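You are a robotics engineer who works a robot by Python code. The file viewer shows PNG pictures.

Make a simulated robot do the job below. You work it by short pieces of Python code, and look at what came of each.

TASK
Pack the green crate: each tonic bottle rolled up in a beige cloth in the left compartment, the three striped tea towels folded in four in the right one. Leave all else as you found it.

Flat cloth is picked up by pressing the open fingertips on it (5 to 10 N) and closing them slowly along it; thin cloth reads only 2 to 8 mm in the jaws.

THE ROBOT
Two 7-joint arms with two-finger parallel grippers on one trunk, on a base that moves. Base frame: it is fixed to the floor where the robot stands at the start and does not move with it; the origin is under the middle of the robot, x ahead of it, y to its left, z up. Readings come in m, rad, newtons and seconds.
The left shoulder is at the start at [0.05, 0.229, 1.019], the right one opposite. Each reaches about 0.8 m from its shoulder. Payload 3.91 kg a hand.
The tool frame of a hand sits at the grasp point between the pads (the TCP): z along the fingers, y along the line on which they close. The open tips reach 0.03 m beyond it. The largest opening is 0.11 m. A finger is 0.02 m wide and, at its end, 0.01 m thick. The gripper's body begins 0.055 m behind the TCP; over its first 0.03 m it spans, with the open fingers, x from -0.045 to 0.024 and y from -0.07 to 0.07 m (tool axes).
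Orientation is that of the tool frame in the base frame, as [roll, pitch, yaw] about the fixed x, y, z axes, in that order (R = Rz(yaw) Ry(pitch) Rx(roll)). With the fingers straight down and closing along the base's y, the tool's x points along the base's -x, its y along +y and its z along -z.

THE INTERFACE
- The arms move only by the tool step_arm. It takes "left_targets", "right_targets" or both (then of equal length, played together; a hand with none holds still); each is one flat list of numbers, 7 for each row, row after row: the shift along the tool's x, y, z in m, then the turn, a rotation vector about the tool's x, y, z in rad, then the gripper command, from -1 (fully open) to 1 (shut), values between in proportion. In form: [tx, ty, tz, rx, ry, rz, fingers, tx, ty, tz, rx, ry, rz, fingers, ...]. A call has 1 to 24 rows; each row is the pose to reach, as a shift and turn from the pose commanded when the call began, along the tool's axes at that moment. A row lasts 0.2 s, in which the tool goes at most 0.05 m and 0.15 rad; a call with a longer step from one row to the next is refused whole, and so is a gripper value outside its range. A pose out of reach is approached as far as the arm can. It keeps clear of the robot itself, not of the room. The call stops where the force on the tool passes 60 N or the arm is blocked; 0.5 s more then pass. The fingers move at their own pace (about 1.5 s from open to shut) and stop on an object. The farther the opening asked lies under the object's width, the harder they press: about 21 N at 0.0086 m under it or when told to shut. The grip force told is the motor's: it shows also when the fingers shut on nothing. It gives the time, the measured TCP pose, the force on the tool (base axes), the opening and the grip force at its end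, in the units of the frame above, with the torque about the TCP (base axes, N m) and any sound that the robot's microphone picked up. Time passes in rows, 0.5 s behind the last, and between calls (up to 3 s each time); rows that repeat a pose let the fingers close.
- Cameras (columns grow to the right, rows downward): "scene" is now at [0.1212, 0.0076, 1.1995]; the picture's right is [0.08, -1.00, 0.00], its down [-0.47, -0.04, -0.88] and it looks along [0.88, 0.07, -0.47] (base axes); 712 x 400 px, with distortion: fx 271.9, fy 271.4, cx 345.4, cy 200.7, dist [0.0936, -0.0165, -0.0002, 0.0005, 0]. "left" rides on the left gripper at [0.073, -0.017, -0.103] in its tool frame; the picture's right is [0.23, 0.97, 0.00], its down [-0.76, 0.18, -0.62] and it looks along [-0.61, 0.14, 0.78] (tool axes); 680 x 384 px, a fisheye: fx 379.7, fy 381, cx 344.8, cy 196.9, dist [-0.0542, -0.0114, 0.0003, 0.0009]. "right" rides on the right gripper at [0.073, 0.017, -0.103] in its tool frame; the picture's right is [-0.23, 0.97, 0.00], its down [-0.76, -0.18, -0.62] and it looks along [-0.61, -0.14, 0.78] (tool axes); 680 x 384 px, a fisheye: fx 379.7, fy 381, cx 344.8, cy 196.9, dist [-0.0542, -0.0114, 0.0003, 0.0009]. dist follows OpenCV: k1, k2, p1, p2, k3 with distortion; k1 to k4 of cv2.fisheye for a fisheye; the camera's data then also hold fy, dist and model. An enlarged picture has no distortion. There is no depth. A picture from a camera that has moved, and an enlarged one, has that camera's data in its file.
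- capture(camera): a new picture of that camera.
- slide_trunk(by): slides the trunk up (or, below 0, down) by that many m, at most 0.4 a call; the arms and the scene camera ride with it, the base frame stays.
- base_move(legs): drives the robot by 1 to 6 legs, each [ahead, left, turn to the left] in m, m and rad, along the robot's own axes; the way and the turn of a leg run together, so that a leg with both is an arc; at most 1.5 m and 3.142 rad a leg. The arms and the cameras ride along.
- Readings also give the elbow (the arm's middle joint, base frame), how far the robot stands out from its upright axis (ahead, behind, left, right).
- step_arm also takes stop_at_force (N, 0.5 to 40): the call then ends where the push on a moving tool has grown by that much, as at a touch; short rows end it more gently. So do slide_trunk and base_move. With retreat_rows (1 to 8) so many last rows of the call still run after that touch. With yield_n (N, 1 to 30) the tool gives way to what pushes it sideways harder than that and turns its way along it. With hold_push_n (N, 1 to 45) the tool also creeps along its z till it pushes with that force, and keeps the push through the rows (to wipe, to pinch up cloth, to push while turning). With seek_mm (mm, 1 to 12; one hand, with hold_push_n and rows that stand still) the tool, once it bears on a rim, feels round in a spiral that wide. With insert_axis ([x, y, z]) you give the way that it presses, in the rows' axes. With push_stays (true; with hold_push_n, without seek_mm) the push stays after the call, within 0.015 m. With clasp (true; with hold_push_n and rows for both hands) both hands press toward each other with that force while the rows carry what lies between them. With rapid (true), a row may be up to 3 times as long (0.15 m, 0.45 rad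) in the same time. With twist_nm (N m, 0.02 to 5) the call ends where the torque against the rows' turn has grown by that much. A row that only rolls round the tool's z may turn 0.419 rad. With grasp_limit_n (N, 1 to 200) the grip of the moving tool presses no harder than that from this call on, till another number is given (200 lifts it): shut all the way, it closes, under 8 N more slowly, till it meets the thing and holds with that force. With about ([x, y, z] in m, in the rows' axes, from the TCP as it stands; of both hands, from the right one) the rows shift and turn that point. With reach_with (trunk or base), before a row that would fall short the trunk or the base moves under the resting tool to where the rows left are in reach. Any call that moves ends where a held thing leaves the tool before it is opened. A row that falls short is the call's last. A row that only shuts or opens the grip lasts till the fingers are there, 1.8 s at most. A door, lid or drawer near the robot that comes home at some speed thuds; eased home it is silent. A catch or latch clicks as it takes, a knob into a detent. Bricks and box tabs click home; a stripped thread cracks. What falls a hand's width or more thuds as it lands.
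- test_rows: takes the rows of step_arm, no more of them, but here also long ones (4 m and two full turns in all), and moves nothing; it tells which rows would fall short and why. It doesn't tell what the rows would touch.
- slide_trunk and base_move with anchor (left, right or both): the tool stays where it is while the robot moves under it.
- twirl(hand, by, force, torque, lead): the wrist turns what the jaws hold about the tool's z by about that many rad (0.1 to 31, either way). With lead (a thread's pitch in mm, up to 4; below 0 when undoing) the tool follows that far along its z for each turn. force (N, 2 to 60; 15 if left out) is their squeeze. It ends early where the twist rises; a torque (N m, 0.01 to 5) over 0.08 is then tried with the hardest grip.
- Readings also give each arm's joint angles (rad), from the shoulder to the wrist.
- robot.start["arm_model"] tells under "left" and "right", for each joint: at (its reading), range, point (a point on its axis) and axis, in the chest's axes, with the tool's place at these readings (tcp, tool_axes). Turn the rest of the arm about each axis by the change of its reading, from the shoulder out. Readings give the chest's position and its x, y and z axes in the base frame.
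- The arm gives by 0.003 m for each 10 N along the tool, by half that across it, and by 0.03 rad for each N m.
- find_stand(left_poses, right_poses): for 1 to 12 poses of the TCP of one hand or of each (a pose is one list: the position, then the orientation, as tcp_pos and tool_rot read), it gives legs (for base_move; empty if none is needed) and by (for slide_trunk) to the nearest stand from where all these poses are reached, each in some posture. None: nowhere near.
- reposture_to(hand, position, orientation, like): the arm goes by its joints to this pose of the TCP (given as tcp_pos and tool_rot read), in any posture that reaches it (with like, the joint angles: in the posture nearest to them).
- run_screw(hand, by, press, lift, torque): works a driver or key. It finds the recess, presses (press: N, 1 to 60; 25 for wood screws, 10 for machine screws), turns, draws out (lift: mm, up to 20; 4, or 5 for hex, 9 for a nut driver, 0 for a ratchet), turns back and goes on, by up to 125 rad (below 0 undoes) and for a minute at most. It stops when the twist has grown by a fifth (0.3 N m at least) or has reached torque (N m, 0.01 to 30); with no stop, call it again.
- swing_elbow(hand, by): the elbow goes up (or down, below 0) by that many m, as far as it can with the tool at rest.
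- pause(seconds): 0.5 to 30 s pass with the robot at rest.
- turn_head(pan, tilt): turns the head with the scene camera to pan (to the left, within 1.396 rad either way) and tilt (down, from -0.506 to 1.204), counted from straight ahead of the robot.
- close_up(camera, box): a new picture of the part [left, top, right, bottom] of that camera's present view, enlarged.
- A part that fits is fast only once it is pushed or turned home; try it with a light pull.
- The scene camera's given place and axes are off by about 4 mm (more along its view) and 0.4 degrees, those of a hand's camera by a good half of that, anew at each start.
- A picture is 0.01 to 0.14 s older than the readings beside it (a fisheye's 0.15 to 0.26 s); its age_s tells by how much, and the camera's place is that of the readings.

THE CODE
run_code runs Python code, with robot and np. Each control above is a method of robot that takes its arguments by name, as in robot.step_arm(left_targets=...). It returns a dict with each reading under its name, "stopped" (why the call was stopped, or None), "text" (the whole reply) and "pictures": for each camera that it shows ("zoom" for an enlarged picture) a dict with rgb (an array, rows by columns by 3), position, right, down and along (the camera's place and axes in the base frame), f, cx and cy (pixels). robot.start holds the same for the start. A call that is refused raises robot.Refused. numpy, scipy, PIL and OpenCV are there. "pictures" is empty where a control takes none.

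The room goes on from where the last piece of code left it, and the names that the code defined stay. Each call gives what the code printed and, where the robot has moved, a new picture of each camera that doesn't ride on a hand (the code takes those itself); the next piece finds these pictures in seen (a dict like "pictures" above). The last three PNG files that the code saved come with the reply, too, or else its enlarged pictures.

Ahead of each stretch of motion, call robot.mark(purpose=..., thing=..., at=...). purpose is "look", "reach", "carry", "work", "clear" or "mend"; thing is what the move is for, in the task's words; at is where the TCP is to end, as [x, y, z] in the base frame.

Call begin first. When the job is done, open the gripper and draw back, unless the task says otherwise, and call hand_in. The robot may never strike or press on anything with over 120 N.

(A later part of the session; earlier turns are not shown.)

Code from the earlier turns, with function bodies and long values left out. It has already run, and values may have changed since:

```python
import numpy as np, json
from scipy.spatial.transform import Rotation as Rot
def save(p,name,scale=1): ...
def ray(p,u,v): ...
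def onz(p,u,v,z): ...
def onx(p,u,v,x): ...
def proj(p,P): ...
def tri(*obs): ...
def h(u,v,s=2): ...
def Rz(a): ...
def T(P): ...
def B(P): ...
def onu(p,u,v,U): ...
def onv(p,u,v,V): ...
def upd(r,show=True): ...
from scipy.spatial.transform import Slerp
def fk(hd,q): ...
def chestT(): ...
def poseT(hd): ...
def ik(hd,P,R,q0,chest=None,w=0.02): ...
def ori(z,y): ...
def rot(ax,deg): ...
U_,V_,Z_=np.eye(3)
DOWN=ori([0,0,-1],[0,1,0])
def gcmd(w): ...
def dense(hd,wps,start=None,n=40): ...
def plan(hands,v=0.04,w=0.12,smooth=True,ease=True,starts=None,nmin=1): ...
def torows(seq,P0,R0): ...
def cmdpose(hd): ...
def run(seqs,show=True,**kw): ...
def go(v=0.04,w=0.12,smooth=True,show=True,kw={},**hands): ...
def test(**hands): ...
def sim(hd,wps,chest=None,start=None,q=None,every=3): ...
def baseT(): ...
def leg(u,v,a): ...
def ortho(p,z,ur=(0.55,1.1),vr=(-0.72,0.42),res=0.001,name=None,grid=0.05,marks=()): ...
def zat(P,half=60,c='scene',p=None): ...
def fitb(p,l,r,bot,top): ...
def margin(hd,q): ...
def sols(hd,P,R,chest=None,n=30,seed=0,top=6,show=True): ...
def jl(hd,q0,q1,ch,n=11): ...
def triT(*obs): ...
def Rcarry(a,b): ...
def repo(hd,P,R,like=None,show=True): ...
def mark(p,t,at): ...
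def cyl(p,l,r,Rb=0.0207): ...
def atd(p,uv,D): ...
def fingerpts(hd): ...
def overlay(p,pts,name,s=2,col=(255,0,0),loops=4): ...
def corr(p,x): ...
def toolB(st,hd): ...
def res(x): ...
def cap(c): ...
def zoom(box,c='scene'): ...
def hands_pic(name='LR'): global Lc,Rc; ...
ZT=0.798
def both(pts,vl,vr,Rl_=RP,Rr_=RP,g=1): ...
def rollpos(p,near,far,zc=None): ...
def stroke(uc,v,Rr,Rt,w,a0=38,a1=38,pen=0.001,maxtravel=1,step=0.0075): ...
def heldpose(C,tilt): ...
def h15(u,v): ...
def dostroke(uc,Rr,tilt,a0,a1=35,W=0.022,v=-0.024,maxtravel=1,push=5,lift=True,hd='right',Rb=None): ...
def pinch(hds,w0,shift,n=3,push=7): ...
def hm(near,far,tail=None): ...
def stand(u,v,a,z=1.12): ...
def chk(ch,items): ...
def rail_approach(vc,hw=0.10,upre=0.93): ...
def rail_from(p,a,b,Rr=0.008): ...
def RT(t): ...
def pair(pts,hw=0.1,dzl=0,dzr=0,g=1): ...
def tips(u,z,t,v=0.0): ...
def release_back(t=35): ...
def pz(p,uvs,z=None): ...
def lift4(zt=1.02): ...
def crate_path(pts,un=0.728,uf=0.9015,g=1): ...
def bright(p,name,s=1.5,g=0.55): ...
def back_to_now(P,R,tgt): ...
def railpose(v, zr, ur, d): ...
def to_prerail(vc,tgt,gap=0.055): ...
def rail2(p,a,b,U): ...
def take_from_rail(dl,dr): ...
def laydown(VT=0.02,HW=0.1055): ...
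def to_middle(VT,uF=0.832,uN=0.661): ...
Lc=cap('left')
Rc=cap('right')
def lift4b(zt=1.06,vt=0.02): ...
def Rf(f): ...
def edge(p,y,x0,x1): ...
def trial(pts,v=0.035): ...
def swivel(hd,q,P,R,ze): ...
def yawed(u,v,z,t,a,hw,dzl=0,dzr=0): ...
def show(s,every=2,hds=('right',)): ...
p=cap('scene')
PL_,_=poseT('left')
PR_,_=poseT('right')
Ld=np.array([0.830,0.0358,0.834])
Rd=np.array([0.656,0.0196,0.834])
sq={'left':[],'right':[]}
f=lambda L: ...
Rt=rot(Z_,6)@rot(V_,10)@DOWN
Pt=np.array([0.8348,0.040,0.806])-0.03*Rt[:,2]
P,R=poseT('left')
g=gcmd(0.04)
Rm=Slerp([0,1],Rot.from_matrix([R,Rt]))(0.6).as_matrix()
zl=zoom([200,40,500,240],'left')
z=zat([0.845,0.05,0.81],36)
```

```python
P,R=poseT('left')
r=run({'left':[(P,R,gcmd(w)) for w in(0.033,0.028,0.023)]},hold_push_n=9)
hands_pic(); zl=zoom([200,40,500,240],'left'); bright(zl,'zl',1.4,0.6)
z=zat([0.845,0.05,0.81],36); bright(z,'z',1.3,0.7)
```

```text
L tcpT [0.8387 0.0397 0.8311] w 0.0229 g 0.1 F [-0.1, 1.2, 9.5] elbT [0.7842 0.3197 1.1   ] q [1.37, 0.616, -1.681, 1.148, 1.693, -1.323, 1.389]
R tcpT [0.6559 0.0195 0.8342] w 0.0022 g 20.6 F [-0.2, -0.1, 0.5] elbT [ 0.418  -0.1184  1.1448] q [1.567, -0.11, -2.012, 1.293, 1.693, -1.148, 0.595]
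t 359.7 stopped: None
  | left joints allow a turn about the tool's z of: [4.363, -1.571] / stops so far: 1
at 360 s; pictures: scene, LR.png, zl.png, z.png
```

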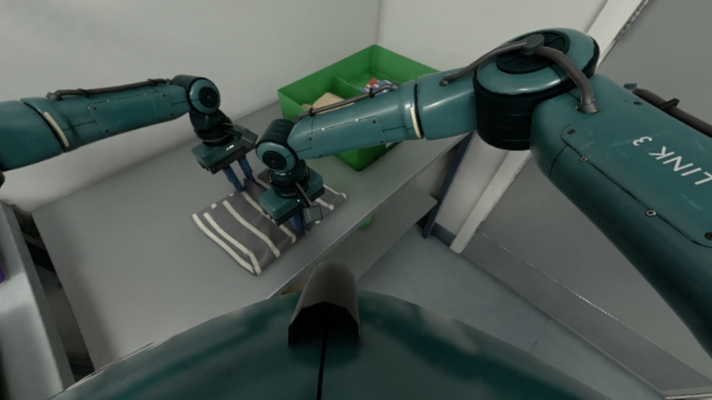

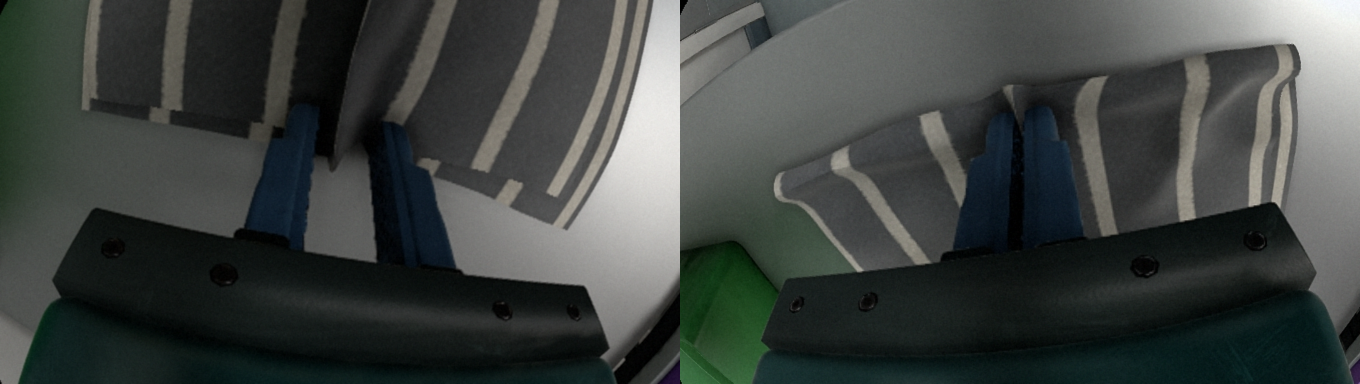

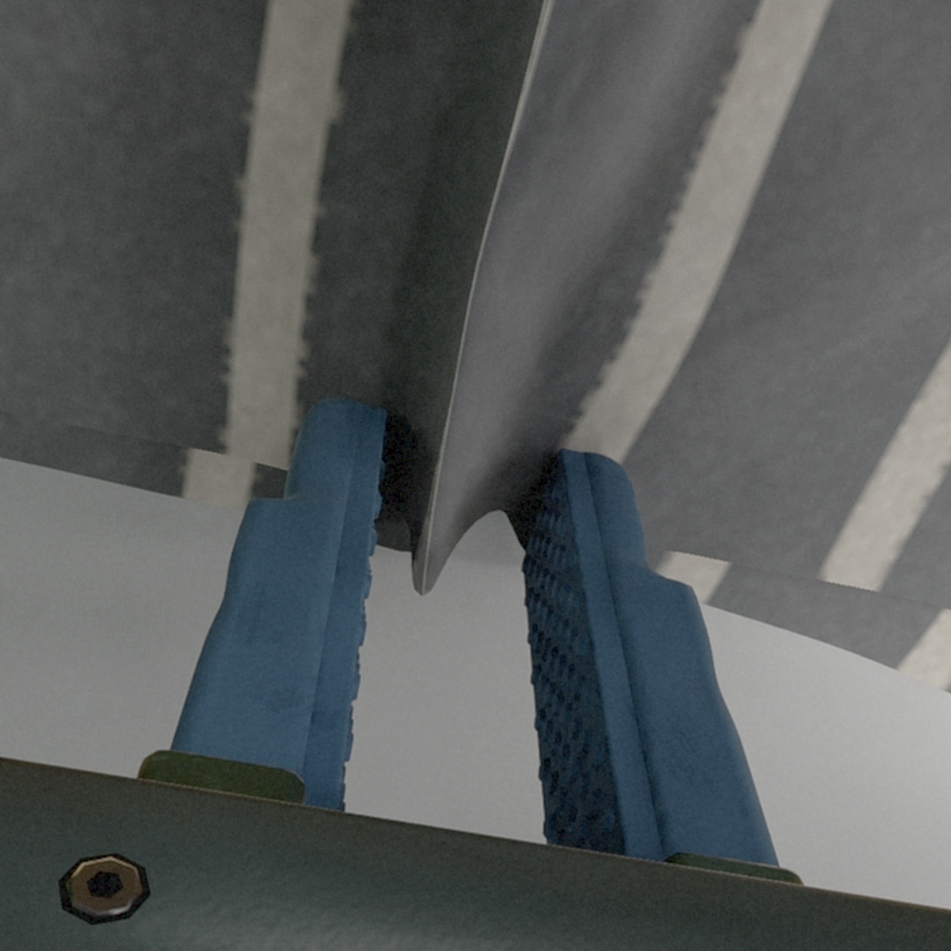

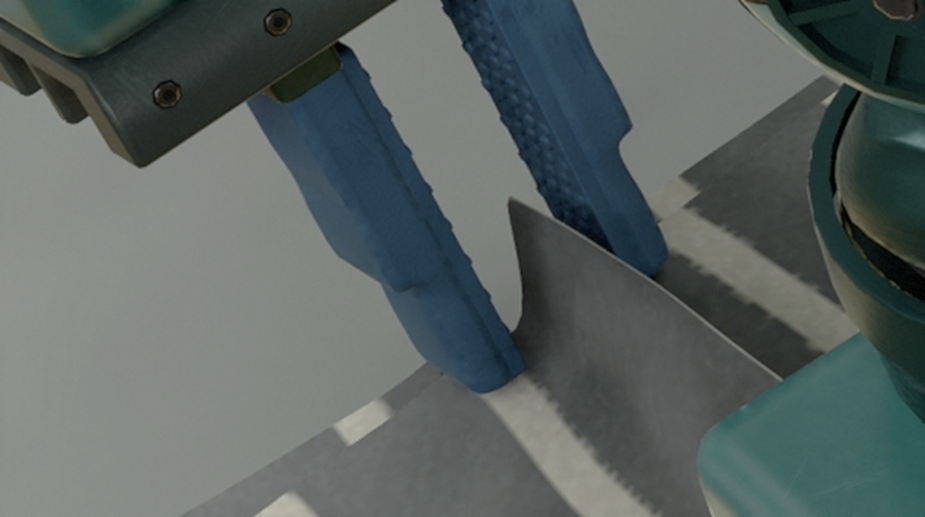

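```python
P,R=poseT('left')
r=run({'left':[(P,R,gcmd(w)) for w in(0.018,0.013,0,0)]},hold_push_n=9)
hands_pic(); zl=zoom([200,40,500,240],'left'); bright(zl,'zl',1.4,0.6)
z=zat([0.845,0.05,0.81],36); bright(z,'z',1.3,0.7)
```

```text
L tcpT [0.8384 0.0402 0.8309] w 0.0053 g 4.3 F [-0.8, 0.9, 9.2] elbT [0.7845 0.3209 1.1   ] q [1.37, 0.62, -1.682, 1.161, 1.686, -1.316, 1.396]
R tcpT [0.6558 0.0195 0.8342] w 0.0022 g 20.9 F [-0.1, -0.1, 0.6] elbT [ 0.418  -0.1184  1.1448] q [1.567, -0.11, -2.012, 1.293, 1.693, -1.148, 0.595]
t 365.9 stopped: None
  | left joints allow a turn about the tool's z of: [4.363, -1.571] / stops so far: 1
at 366 s; pictures: scene, LR.png, zl.png, z.png
```

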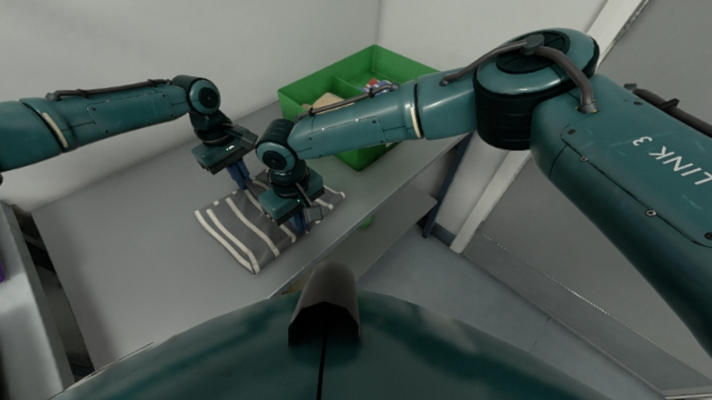

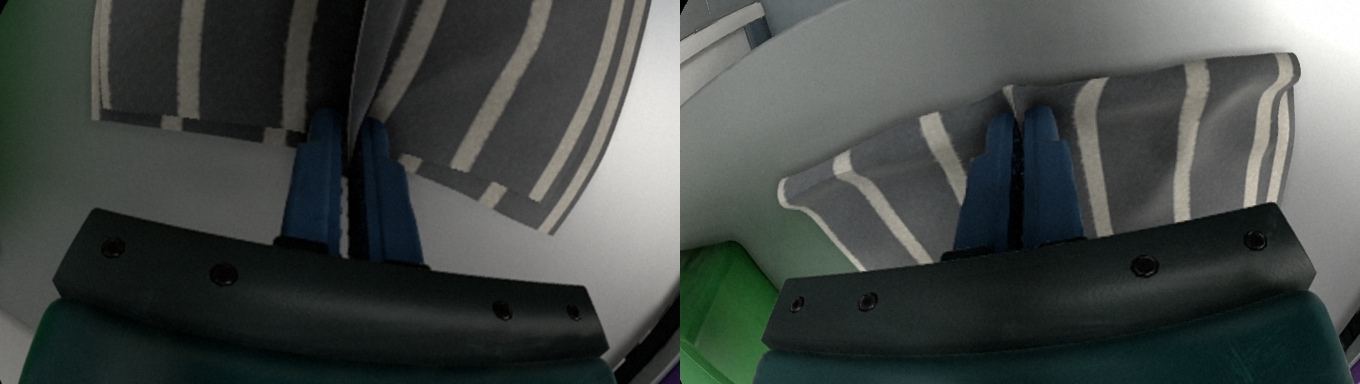

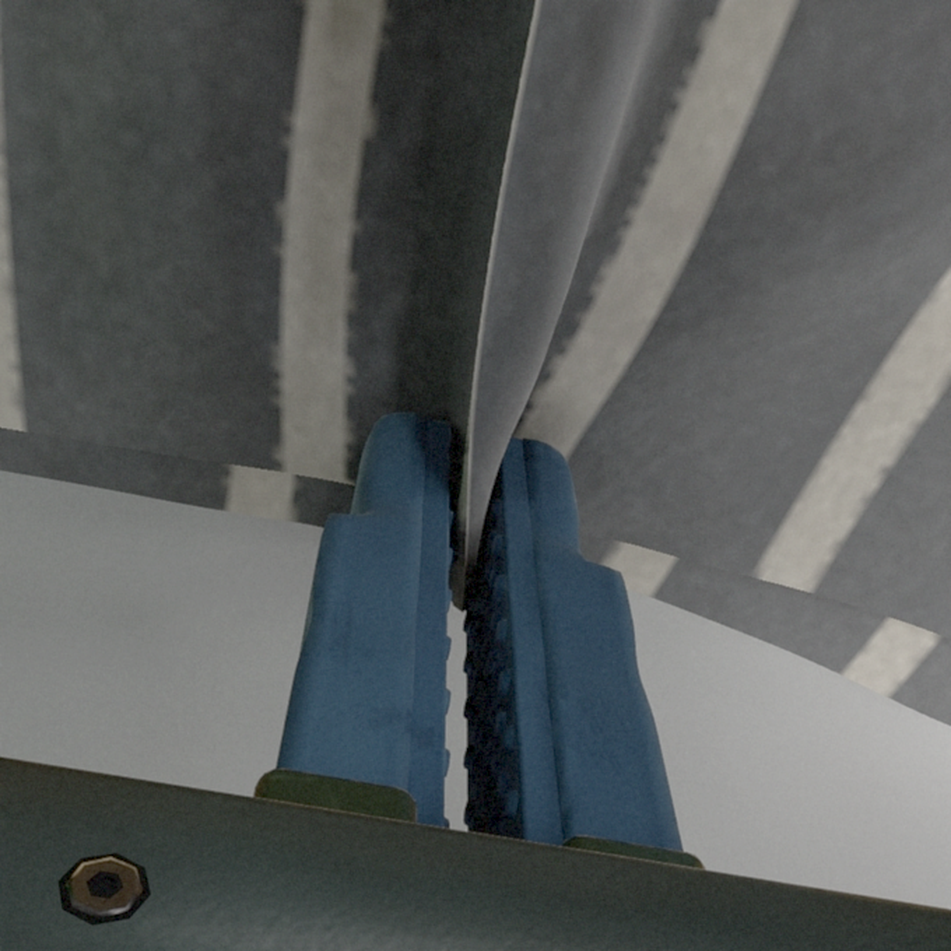

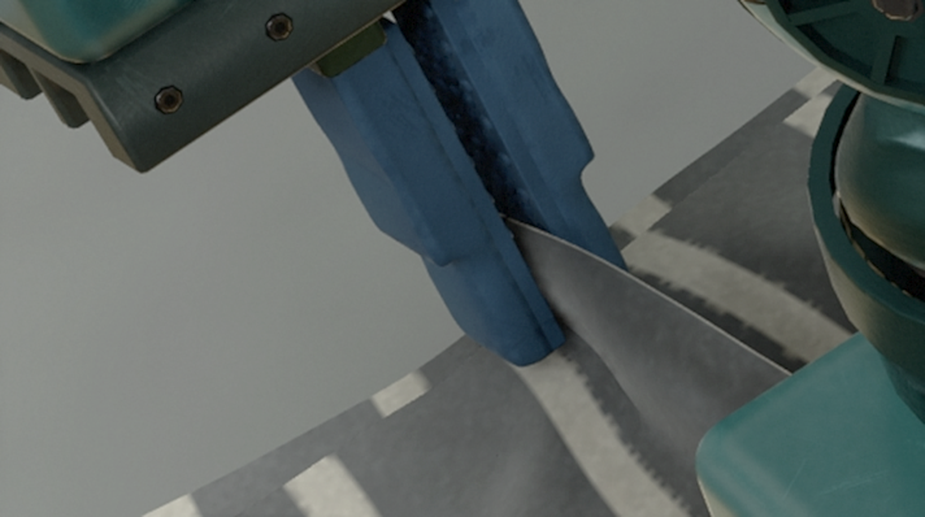

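```python
mark('work','grey striped tea towel',[0.84,0.028,1.062])
RLq=rot(V_,5)@DOWN
tp={hd:poseT(hd)[0]+0.03*poseT(hd)[1][:,2] for hd in('left','right')}
L0=np.linalg.norm((tp['left']-tp['right'])[:2]); uc=(tp['left'][0]+tp['right'][0])/2; print(tp,L0)
sq={}
for hd,s_,RE in(('left',1,RLq),('right',-1,DOWN)):
    P,R=poseT(hd); sl=Slerp([0,1],Rot.from_matrix([R,RE])); zt=1.032; t0=tp[hd]; H=zt-t0[2]
    E=np.array([uc+s_*(L0/2+0.0015),0.028]); sq[hd]=[]
    for d in np.array([0.002,0.004,0.008,0.018,0.035,0.055,0.078,0.1,0.122,0.145,0.168,0.19,0.212,0.225,0.23])/0.23*H:
        f=min(1,d/0.12); Rr=sl(f).as_matrix(); sq[hd].append((np.r_[t0[:2]+(E-t0[:2])*f,t0[2]+d]-0.03*Rr[:,2],Rr,1))
r=run(sq)
hands_pic(); z=zat([0.75,0.02,0.96],110); save(z,'z',1.3)
```

```text
{'left': array([0.8334, 0.0394, 0.8013]), 'right': array([0.6558, 0.0194, 0.8042])} 0.17872306898658294
L tcpT [0.838  0.0273 1.0575] w 0.0026 g 20.7 F [-0.2, 0.2, -0.2] elbT [0.7847 0.3147 1.2041] q [1.759, 0.604, -1.592, 1.215, 1.777, -1.726, 1.412]
R tcpT [0.6541 0.028  1.062 ] w 0.0022 g 20.5 F [-0.4, -0.5, 0.1] elbT [ 0.3915 -0.118   1.267 ] q [1.955, -0.044, -1.73, 1.353, 1.984, -1.492, 0.574]
t 369.2 stopped: None
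  | left joints allow a turn about the tool's z of: [4.363, -1.571] / right joints allow a turn about the tool's z of: [2.793, -3.491] / stops so far: 1
at 370 s; pictures: scene, LR.png, z.png
```

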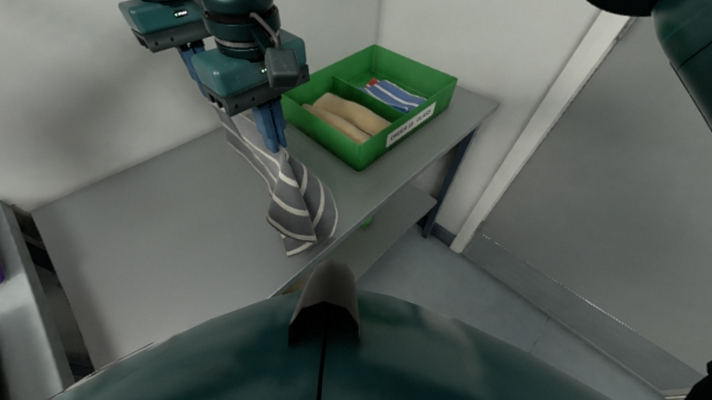

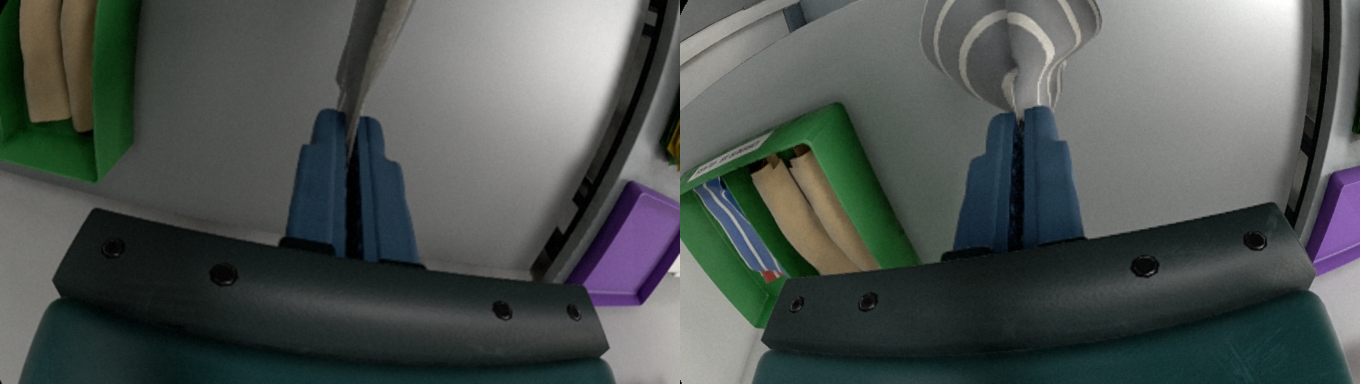

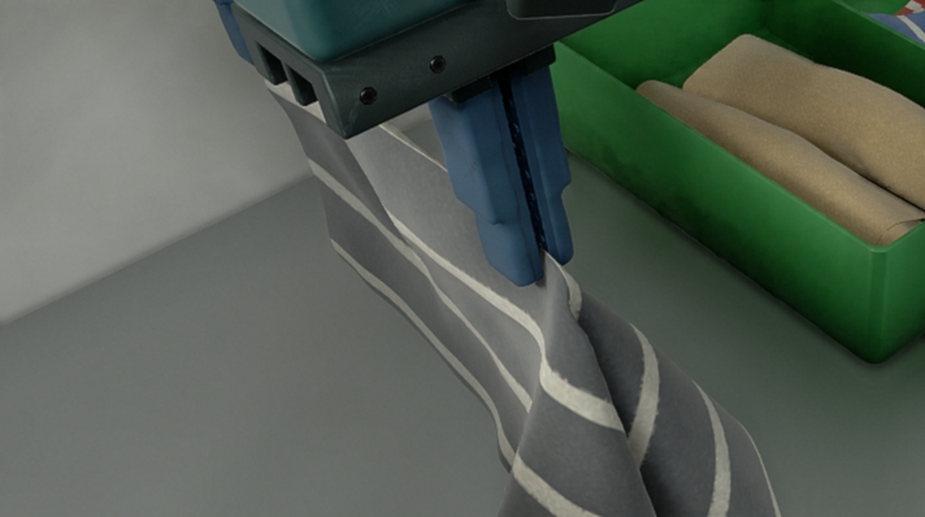

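```python
z=zoom([170,80,420,290],'scene'); save(z,'z',1.6)
save(Rc,'R',1.5); save(Lc,'L',1.5)
```

```text
at 370 s; pictures: z.png, R.png, L.png
```

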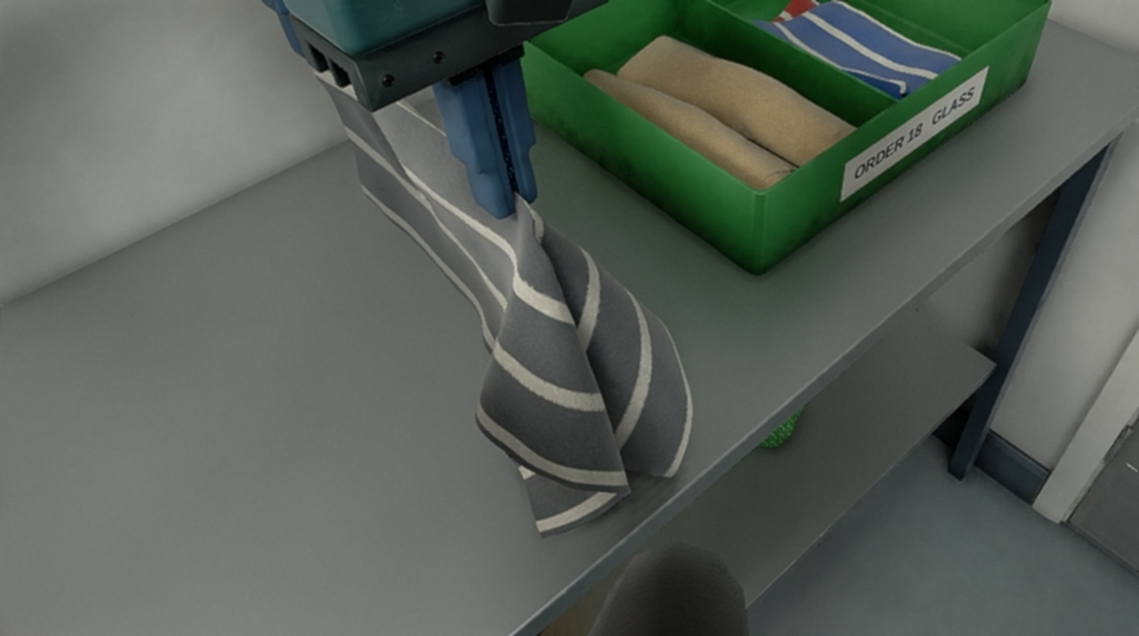

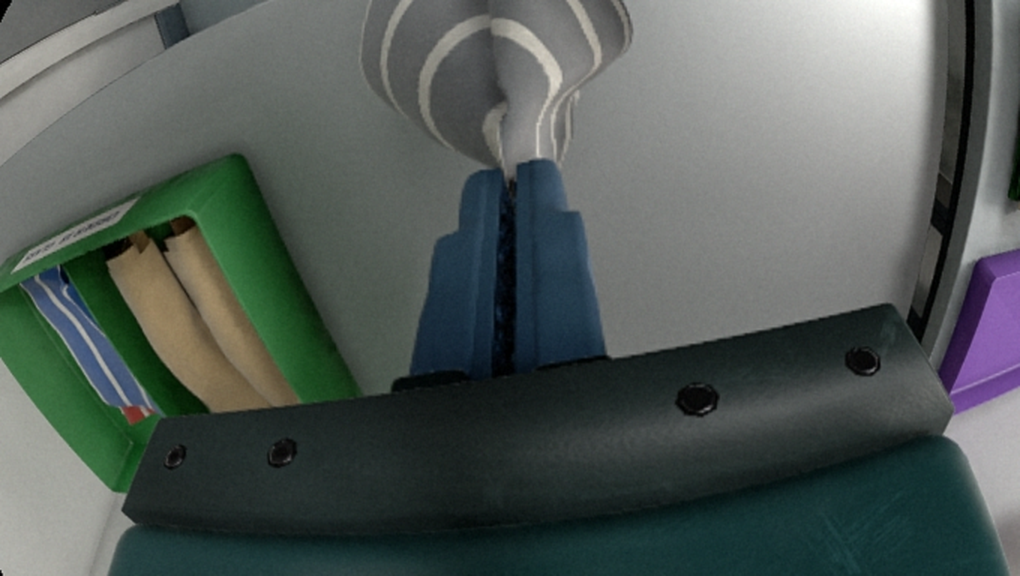

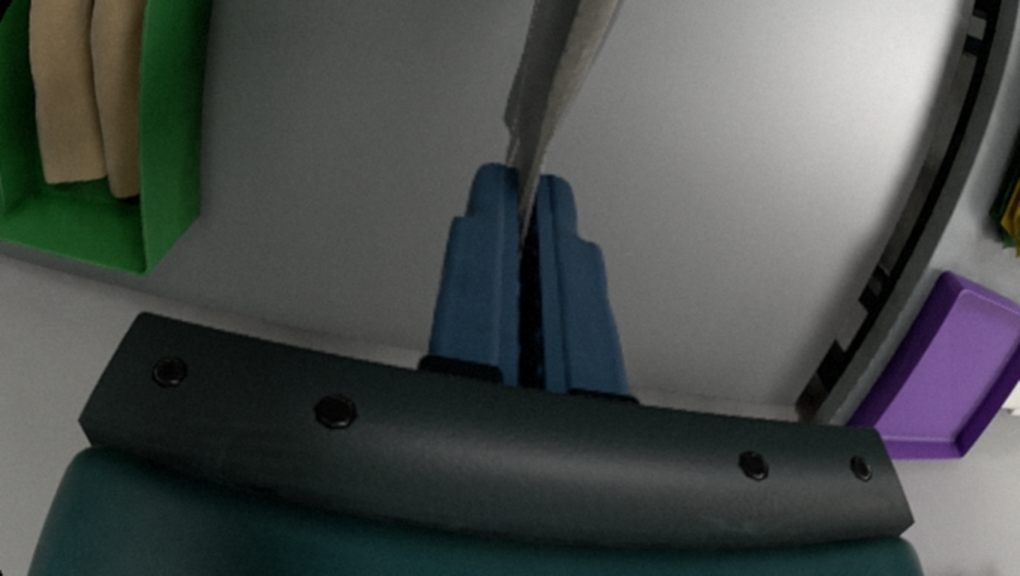

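```python
z=zoom([250,170,370,270],'scene'); bright(z,'z',1.6,0.75)
print(z['rgb'].shape)
zr_=zoom([220,0,450,130],'right'); save(zr_,'zr',1.3)
```

```text
(398, 712, 3)
at 370 s; pictures: z.png, zr.png
```

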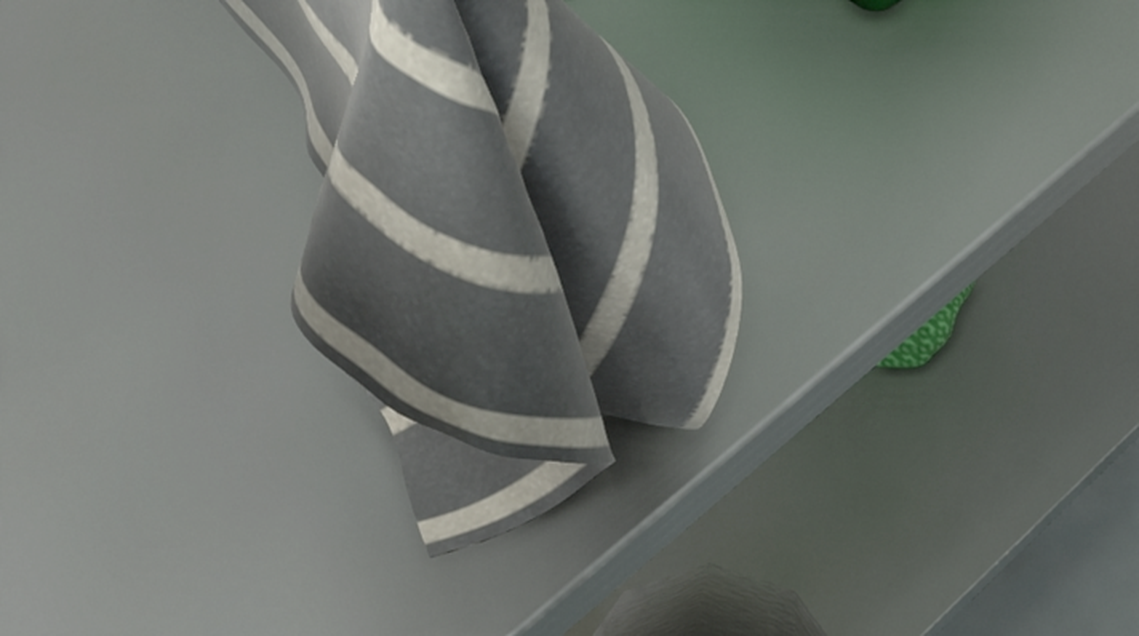

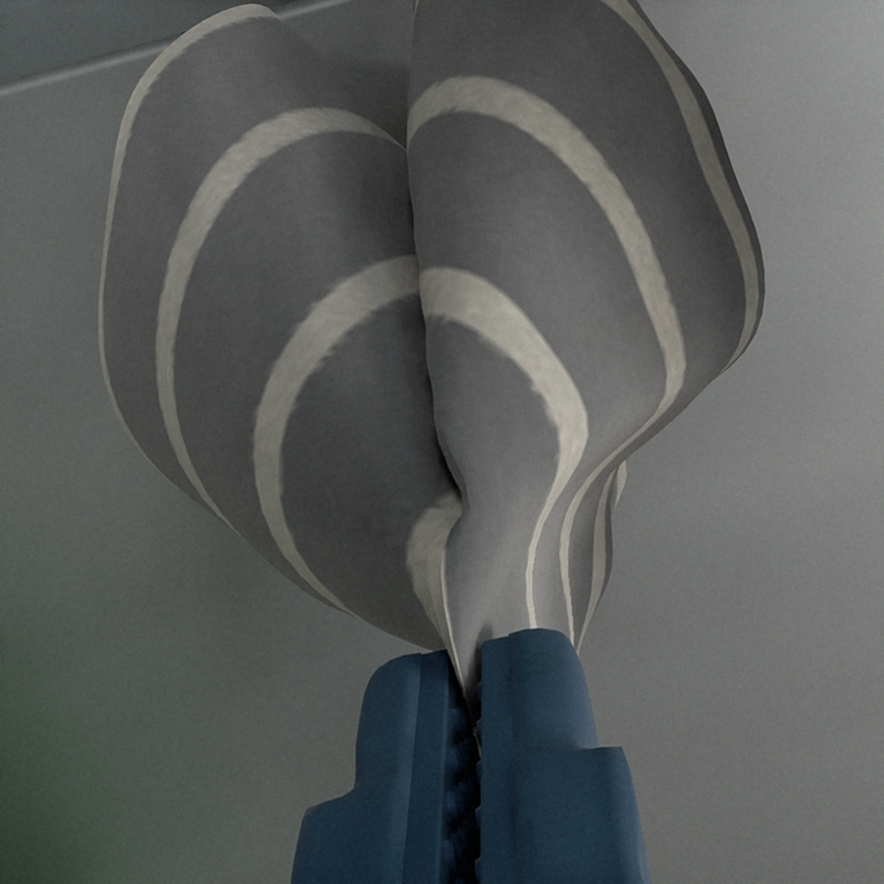

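```python
print(pz(z,[(430/1.6,556/1.6),(382/1.6,410/1.6),(701/1.6,428/1.6),(605/1.6,413/1.6)]))
print('BR',triT((z,701/1.6,428/1.6),(zr_,268/1.3,8/1.3)))
print('EL',triT((z,294/1.6,305/1.6),(zr_,762/1.3,290/1.3)))
print(chestT(),baseT())
print(T(p['position']))
```

```text
[[ 0.6151  0.0868  0.8   ]
 [ 0.6682  0.0656  0.8   ]
 [ 0.5888 -0.0041  0.8   ]
 [ 0.6153  0.0144  0.8   ]]
BR (array([ 0.5836, -0.0036,  0.809 ]), [0.003, 0.003])
EL (array([0.6456, 0.0856, 0.9051]), [0.0017, 0.0017])
(array([0.2894, 0.2582, 1.1547]), array([[ 0.7112,  0.703 , -0.0001],
       [-0.703 ,  0.7112,  0.    ],
       [ 0.0001,  0.    ,  1.    ]])) (np.float64(0.28945443153986805), np.float64(0.25638017096088345), -0.781)
[0.363  0.1795 1.2942]
at 370 s; pictures: none, as the robot has not moved
```

```python
def assembly(C,psi,th,thR,L=0.178,gl=1,thL=None):
    Mz=rot(Z_,psi); MR=Mz@rot(V_,thR); MA=Mz@rot(V_,th); ML=Mz@rot(V_,th if thL is None else thL)
    RR=MR@DOWN; RL=ML@rot(V_,5)@DOWN
    Pp=np.array(C)+MR@[0.01,0,0.015]; tl=Pp+MA@[L-0.01,0,-0.015]
    return {'left':(tl-0.03*RL[:,2],RL,gl),'right':(np.array(C)-0.03*RR[:,2],RR,1)}
def asm_path(specs):
    hs={'left':[],'right':[]}
    for sp in specs:
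        a=assembly(*sp)
        for hd in hs: hs[hd].append(a[hd])
    return hs
specs=[((0.66,0.024,1.07),8,6,2,0.180),((0.672,0.014,1.105),24,22,7,0.179),((0.683,0.005,1.125),42,44,14,0.178),((0.69,0.0,1.13),60,68,20,0.177)]
hs=asm_path(specs); s=plan(hs,v=0.03,w=0.10); print(len(s['left']))
t=test(**{hd:s[hd][:24] for hd in s})
show(s,3,('left','right'))
print(s['left'][-1][0],s['right'][-1][0])
```

```text
17
TEST: every row is in reach
0 [0.84  0.035 1.068] elb [0.785 0.322 1.207] [ 1.77  0.62 -1.58  1.21  1.81 -1.75  1.44] 0.000
3 [0.84  0.069 1.078] elb [0.793 0.362 1.198] [ 1.75  0.76 -1.53  1.25  1.97 -1.76  1.61] 0.000
6 [0.829 0.09  1.064] elb [0.795 0.406 1.176] [ 1.67  0.91 -1.48  1.35  2.12 -1.65  1.76] 0.000
9 [0.803 0.102 1.039] elb [0.788 0.459 1.151] [ 1.54  1.08 -1.45  1.53  2.28 -1.41  1.86] 0.000
12 [0.774 0.1   1.015] elb [0.773 0.501 1.133] [ 1.38  1.22 -1.44  1.72  2.44 -1.08  1.84] 0.000
15 [0.741 0.083 0.992] elb [0.762 0.522 1.115] [ 1.16  1.28 -1.42  1.88  2.67 -0.72  1.66] 0.000
0 [0.656 0.027 1.076] elb [ 0.393 -0.114  1.272] [ 1.97 -0.06 -1.71  1.31  2.   -1.54  0.51] 0.000
3 [0.668 0.02  1.12 ] elb [ 0.405 -0.09   1.281] [ 2.   -0.14 -1.66  1.1   2.03 -1.71  0.19] 0.000
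6 [0.678 0.014 1.139] elb [ 0.419 -0.064  1.282] [ 2.02 -0.23 -1.65  0.91  2.01 -1.83 -0.1 ] 0.000
9 [0.686 0.011 1.152] elb [ 0.431 -0.035  1.281] [ 2.04 -0.33 -1.67  0.74  1.97 -1.93 -0.38] 0.000
12 [0.691 0.009 1.156] elb [ 0.437 -0.025  1.277] [ 2.02 -0.37 -1.63  0.69  1.86 -1.98 -0.58] 0.002
15 [0.695 0.009 1.158] elb [ 0.436 -0.025  1.278] [ 2.03 -0.37 -1.62  0.73  1.79 -1.98 -0.74] 0.005
[0.7359 0.0796 0.989 ] [0.6951 0.0089 1.1582]
at 370 s; pictures: scene
```

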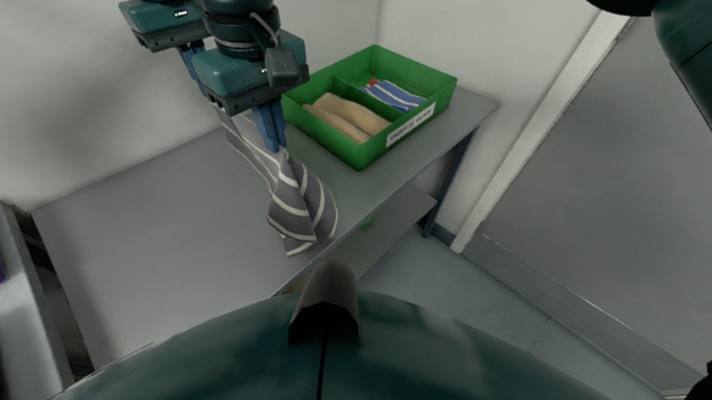

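```python
specs=[((0.656,0.02,1.065),8,5,1,0.180),((0.658,0.005,1.09),24,19,4,0.179),((0.66,-0.01,1.10),42,38,8,0.178),((0.66,-0.02,1.10),58,58,12,0.177)]
hs=asm_path(specs); s=plan(hs,v=0.03,w=0.09); print(len(s['left']))
t=test(**s); show(s,4,('left','right'))
if 'every row' in t['text']:
    mark('mend','grey striped tea towel',s['left'][-1][0])
    r=run(s)
    hands_pic(); z=zat([0.68,0.02,0.97],120); bright(z,'z',1.6,0.8)
```

```text
17
TEST: every row is in reach
0 [0.838 0.033 1.067] elb [0.785 0.321 1.207] [ 1.77  0.62 -1.58  1.21  1.8  -1.75  1.45] 0.000
4 [0.829 0.069 1.07 ] elb [0.794 0.37  1.193] [ 1.73  0.79 -1.53  1.31  1.98 -1.71  1.69] 0.000
8 [0.8   0.089 1.043] elb [0.793 0.432 1.164] [ 1.61  0.99 -1.49  1.53  2.14 -1.48  1.9 ] 0.000
12 [0.76  0.093 1.007] elb [0.779 0.489 1.138] [ 1.44  1.18 -1.48  1.77  2.27 -1.1   1.99] 0.000
16 [0.721 0.078 0.977] elb [0.767 0.514 1.118] [ 1.23  1.25 -1.48  1.95  2.41 -0.67  1.9 ] 0.000
0 [0.655 0.025 1.074] elb [ 0.391 -0.117  1.271] [ 1.97 -0.05 -1.71  1.33  2.   -1.52  0.51] 0.000
4 [0.659 0.01  1.115] elb [ 0.394 -0.107  1.28 ] [ 2.   -0.07 -1.66  1.19  2.01 -1.68  0.15] 0.000
8 [ 0.662 -0.002  1.127] elb [ 0.4   -0.098  1.281] [ 2.   -0.11 -1.65  1.1   1.99 -1.76 -0.15] 0.000
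12 [ 0.663 -0.01   1.13 ] elb [ 0.404 -0.091  1.281] [ 2.   -0.13 -1.65  1.06  1.94 -1.81 -0.41] 0.000
16 [ 0.663 -0.015  1.129] elb [ 0.405 -0.088  1.282] [ 2.01 -0.14 -1.66  1.06  1.9  -1.83 -0.6 ] 0.000
L tcpT [0.7222 0.0785 0.9765] w 0.0026 g 20.8 F [-0.7, -0.5, 2.2] elbT [0.766  0.5139 1.1162] q [1.201, 1.253, -1.443, 1.946, 2.402, -0.686, 1.908]
R tcpT [ 0.6635 -0.015   1.1283] w 0.0022 g 21.0 F [-0.2, 0.0, -0.2] elbT [ 0.4058 -0.0896  1.2801] q [1.998, -0.141, -1.648, 1.063, 1.894, -1.831, -0.604]
t 373.8 stopped: None
  | left joints allow a turn about the tool's z of: [5.236, -1.396] / right joints allow a turn about the tool's z of: [3.84, -2.443] / stops so far: 1
at 375 s; pictures: scene, LR.png, z.png
```

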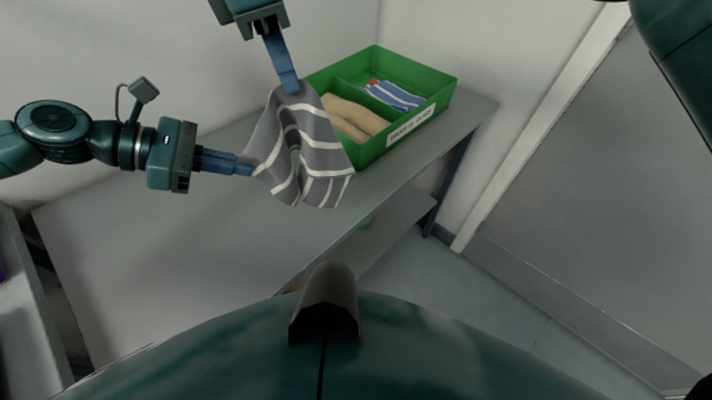

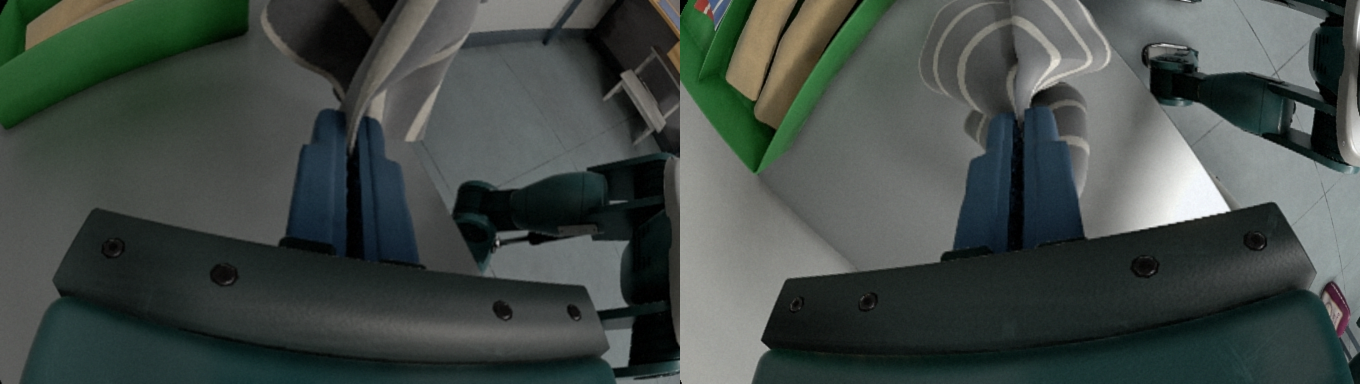

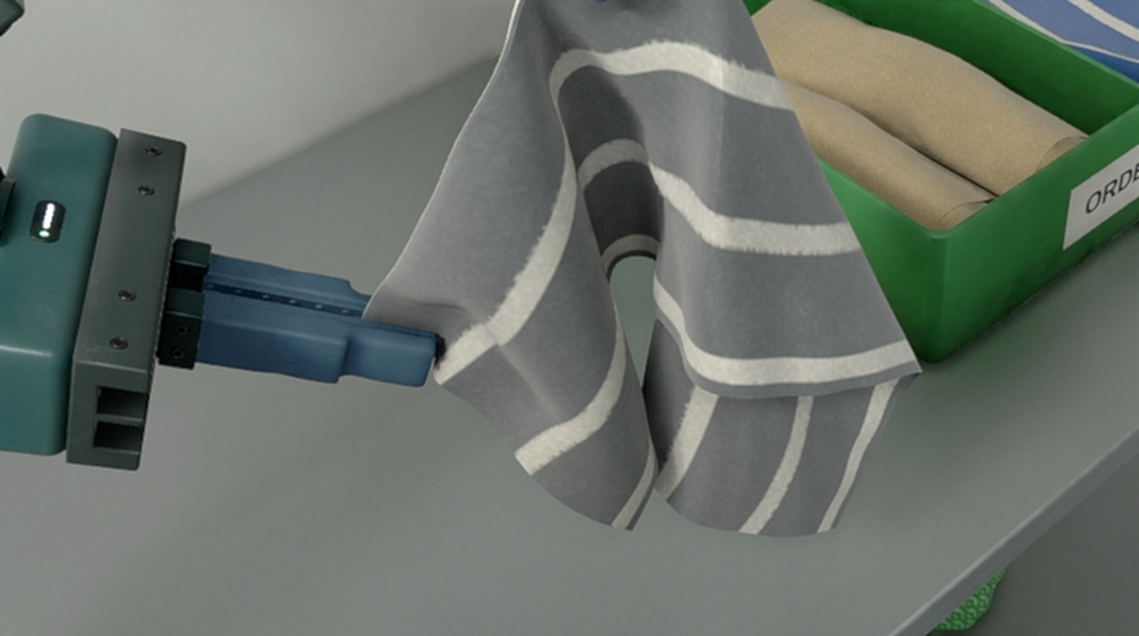

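```python
specs=[((0.665,0.008,1.092),36,30,3,0.178),((0.675,0.032,1.065),21,8,-3,0.178),((0.725,0.05,1.01),20,0,-12,0.175),((0.78,0.07,0.94),20,0,-22,0.170)]
hs=asm_path(specs); s=plan(hs,v=0.025,w=0.10); print(len(s['left']))
t=test(**{hd:s[hd][:24] for hd in s}); show(s,4,('left','right'))
if 'every row' in t['text']:
    mark('mend','grey striped tea towel',s['left'][-1][0])
    r=run(s)
    hands_pic(); z=zat([0.72,0.05,0.84],120); bright(z,'z',1.6,0.8)
```

```text
19
TEST: every row is in reach
0 [0.73  0.083 0.982] elb [0.767 0.513 1.12 ] [ 1.24  1.25 -1.44  1.92  2.37 -0.76  1.93] 0.000
4 [0.779 0.103 1.018] elb [0.782 0.478 1.144] [ 1.48  1.14 -1.44  1.7   2.21 -1.27  1.97] 0.000
8 [0.819 0.102 1.056] elb [0.794 0.423 1.175] [ 1.66  0.96 -1.48  1.49  2.03 -1.61  1.87] 0.000
12 [0.866 0.102 1.061] elb [0.794 0.391 1.194] [ 1.75  0.85 -1.55  1.36  1.81 -1.73  1.68] 0.000
16 [0.92  0.12  1.003] elb [0.796 0.392 1.175] [ 1.66  0.86 -1.6   1.24  1.7  -1.63  1.51] 0.000
0 [ 0.663 -0.013  1.128] elb [ 0.405 -0.091  1.28 ] [ 2.   -0.14 -1.64  1.07  1.9  -1.82 -0.57] 0.000
4 [0.665 0.001 1.125] elb [ 0.402 -0.098  1.278] [ 1.99 -0.11 -1.62  1.11  1.95 -1.76 -0.29] 0.000
8 [0.668 0.019 1.114] elb [ 0.397 -0.106  1.275] [ 1.97 -0.08 -1.62  1.19  1.97 -1.65 -0.01] 0.000
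12 [0.693 0.04  1.07 ] elb [ 0.404 -0.111  1.253] [ 1.9  -0.09 -1.66  1.26  1.89 -1.43  0.2 ] 0.000
16 [0.751 0.06  0.995] elb [ 0.428 -0.096  1.203] [ 1.74 -0.18 -1.74  1.16  1.74 -1.15  0.2 ] 0.000
L tcpT [0.9362 0.1268 0.9725] w 0.0026 g 20.8 F [-0.1, 0.2, -0.1] elbT [0.7971 0.3919 1.161 ] q [1.606, 0.862, -1.606, 1.182, 1.679, -1.576, 1.447]
R tcpT [0.7697 0.0655 0.9686] w 0.0022 g 20.8 F [-0.3, -0.7, 0.0] elbT [ 0.4349 -0.0894  1.184 ] q [1.681, -0.211, -1.761, 1.112, 1.689, -1.052, 0.197]
t 379.0 stopped: None
  | left joints allow a turn about the tool's z of: [4.363, -1.571] / right joints allow a turn about the tool's z of: [2.793, -3.142] / stops so far: 1
at 379 s; pictures: scene, LR.png, z.png
```

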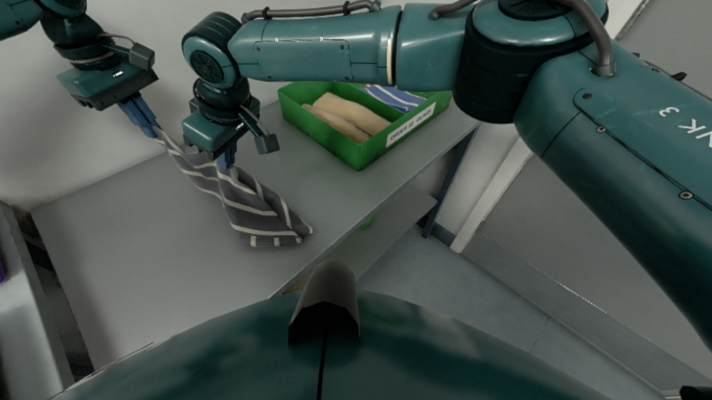

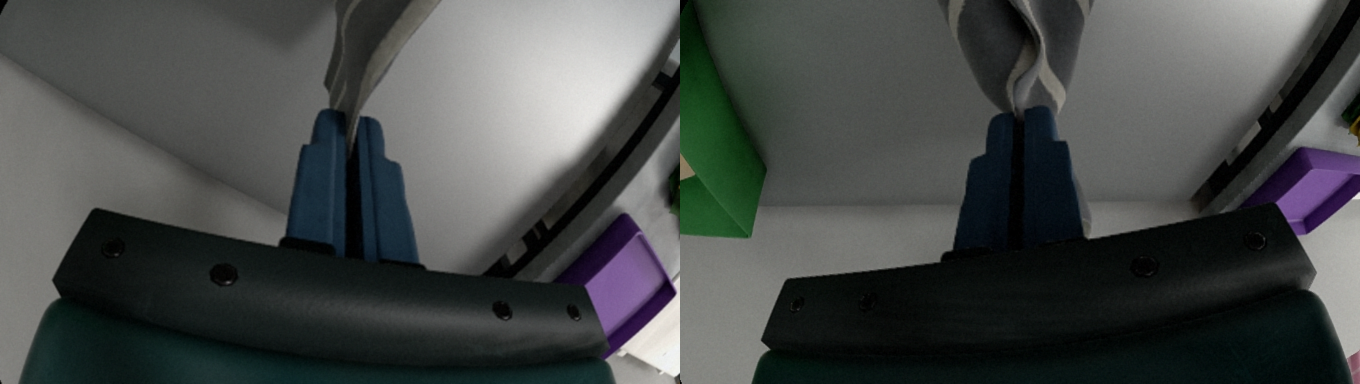

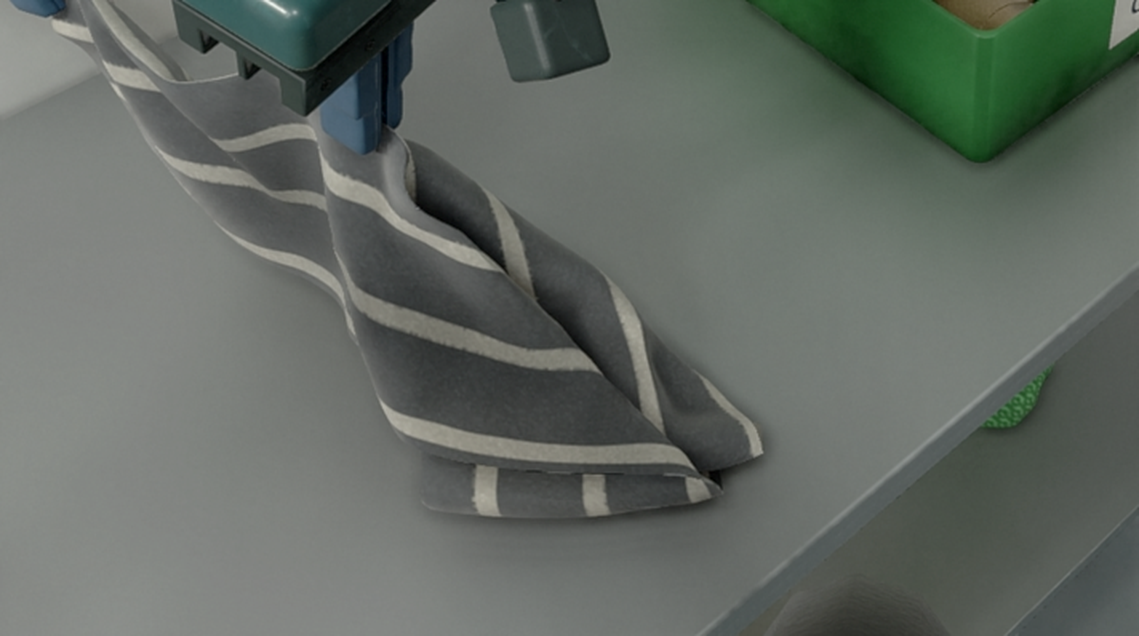

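```python
print(pz(z,[(763/1.6,455/1.6),(720/1.6,492/1.6),(425/1.6,505/1.6)]))
specs=[((0.812,0.078,0.89),19,0,-27,0.166),((0.838,0.082,0.845),18,0,-32,0.160)]
hs=asm_path(specs); s=plan(hs,v=0.022,w=0.10); print(len(s['left']))
t=test(**s); show(s,2,('left','right'))
if 'every row' in t['text']:
    r=run(s)
    hands_pic(); z=zat([0.72,0.05,0.82],100); bright(z,'z',1.6,0.8)
```

```text
[[0.6228 0.0173 0.8   ]
 [0.6219 0.0428 0.8   ]
 [0.7073 0.1372 0.8   ]]
7
TEST: every row is in reach
0 [0.941 0.128 0.964] elb [0.797 0.389 1.158] [ 1.59  0.85 -1.61  1.15  1.68 -1.56  1.42] 0.000
2 [0.959 0.13  0.933] elb [0.796 0.377 1.145] [ 1.53  0.82 -1.62  1.04  1.67 -1.51  1.33] 0.000
4 [0.974 0.13  0.901] elb [0.795 0.361 1.131] [ 1.48  0.76 -1.62  0.91  1.67 -1.46  1.24] 0.000
6 [0.984 0.129 0.878] elb [0.792 0.346 1.119] [ 1.43  0.71 -1.62  0.79  1.68 -1.43  1.16] 0.000
0 [0.775 0.067 0.96 ] elb [ 0.437 -0.086  1.177] [ 1.66 -0.22 -1.77  1.09  1.68 -1.03  0.19] 0.000
2 [0.793 0.072 0.928] elb [ 0.444 -0.074  1.153] [ 1.58 -0.27 -1.8   1.01  1.63 -0.93  0.18] 0.000
4 [0.811 0.076 0.895] elb [ 0.449 -0.06   1.128] [ 1.5  -0.32 -1.84  0.9   1.59 -0.83  0.15] 0.000
6 [0.823 0.077 0.87 ] elb [ 0.452 -0.047  1.108] [ 1.43 -0.36 -1.85  0.81  1.57 -0.75  0.11] 0.000
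L tcpT [0.9828 0.1285 0.8779] w 0.0026 g 21.3 F [-0.4, 0.4, 0.2] elbT [0.7918 0.3461 1.1171] q [1.419, 0.707, -1.592, 0.789, 1.658, -1.44, 1.168]
R tcpT [0.8236 0.0773 0.8704] w 0.0022 g 21.1 F [-0.4, -0.5, 0.1] elbT [ 0.452  -0.0465  1.1072] q [1.421, -0.358, -1.847, 0.805, 1.559, -0.756, 0.112]
t 380.9 stopped: None
  | left joints allow a turn about the tool's z of: [4.014, -1.745] / right joints allow a turn about the tool's z of: [2.793, -2.967] / stops so far: 1
at 381 s; pictures: scene, LR.png, z.png
```

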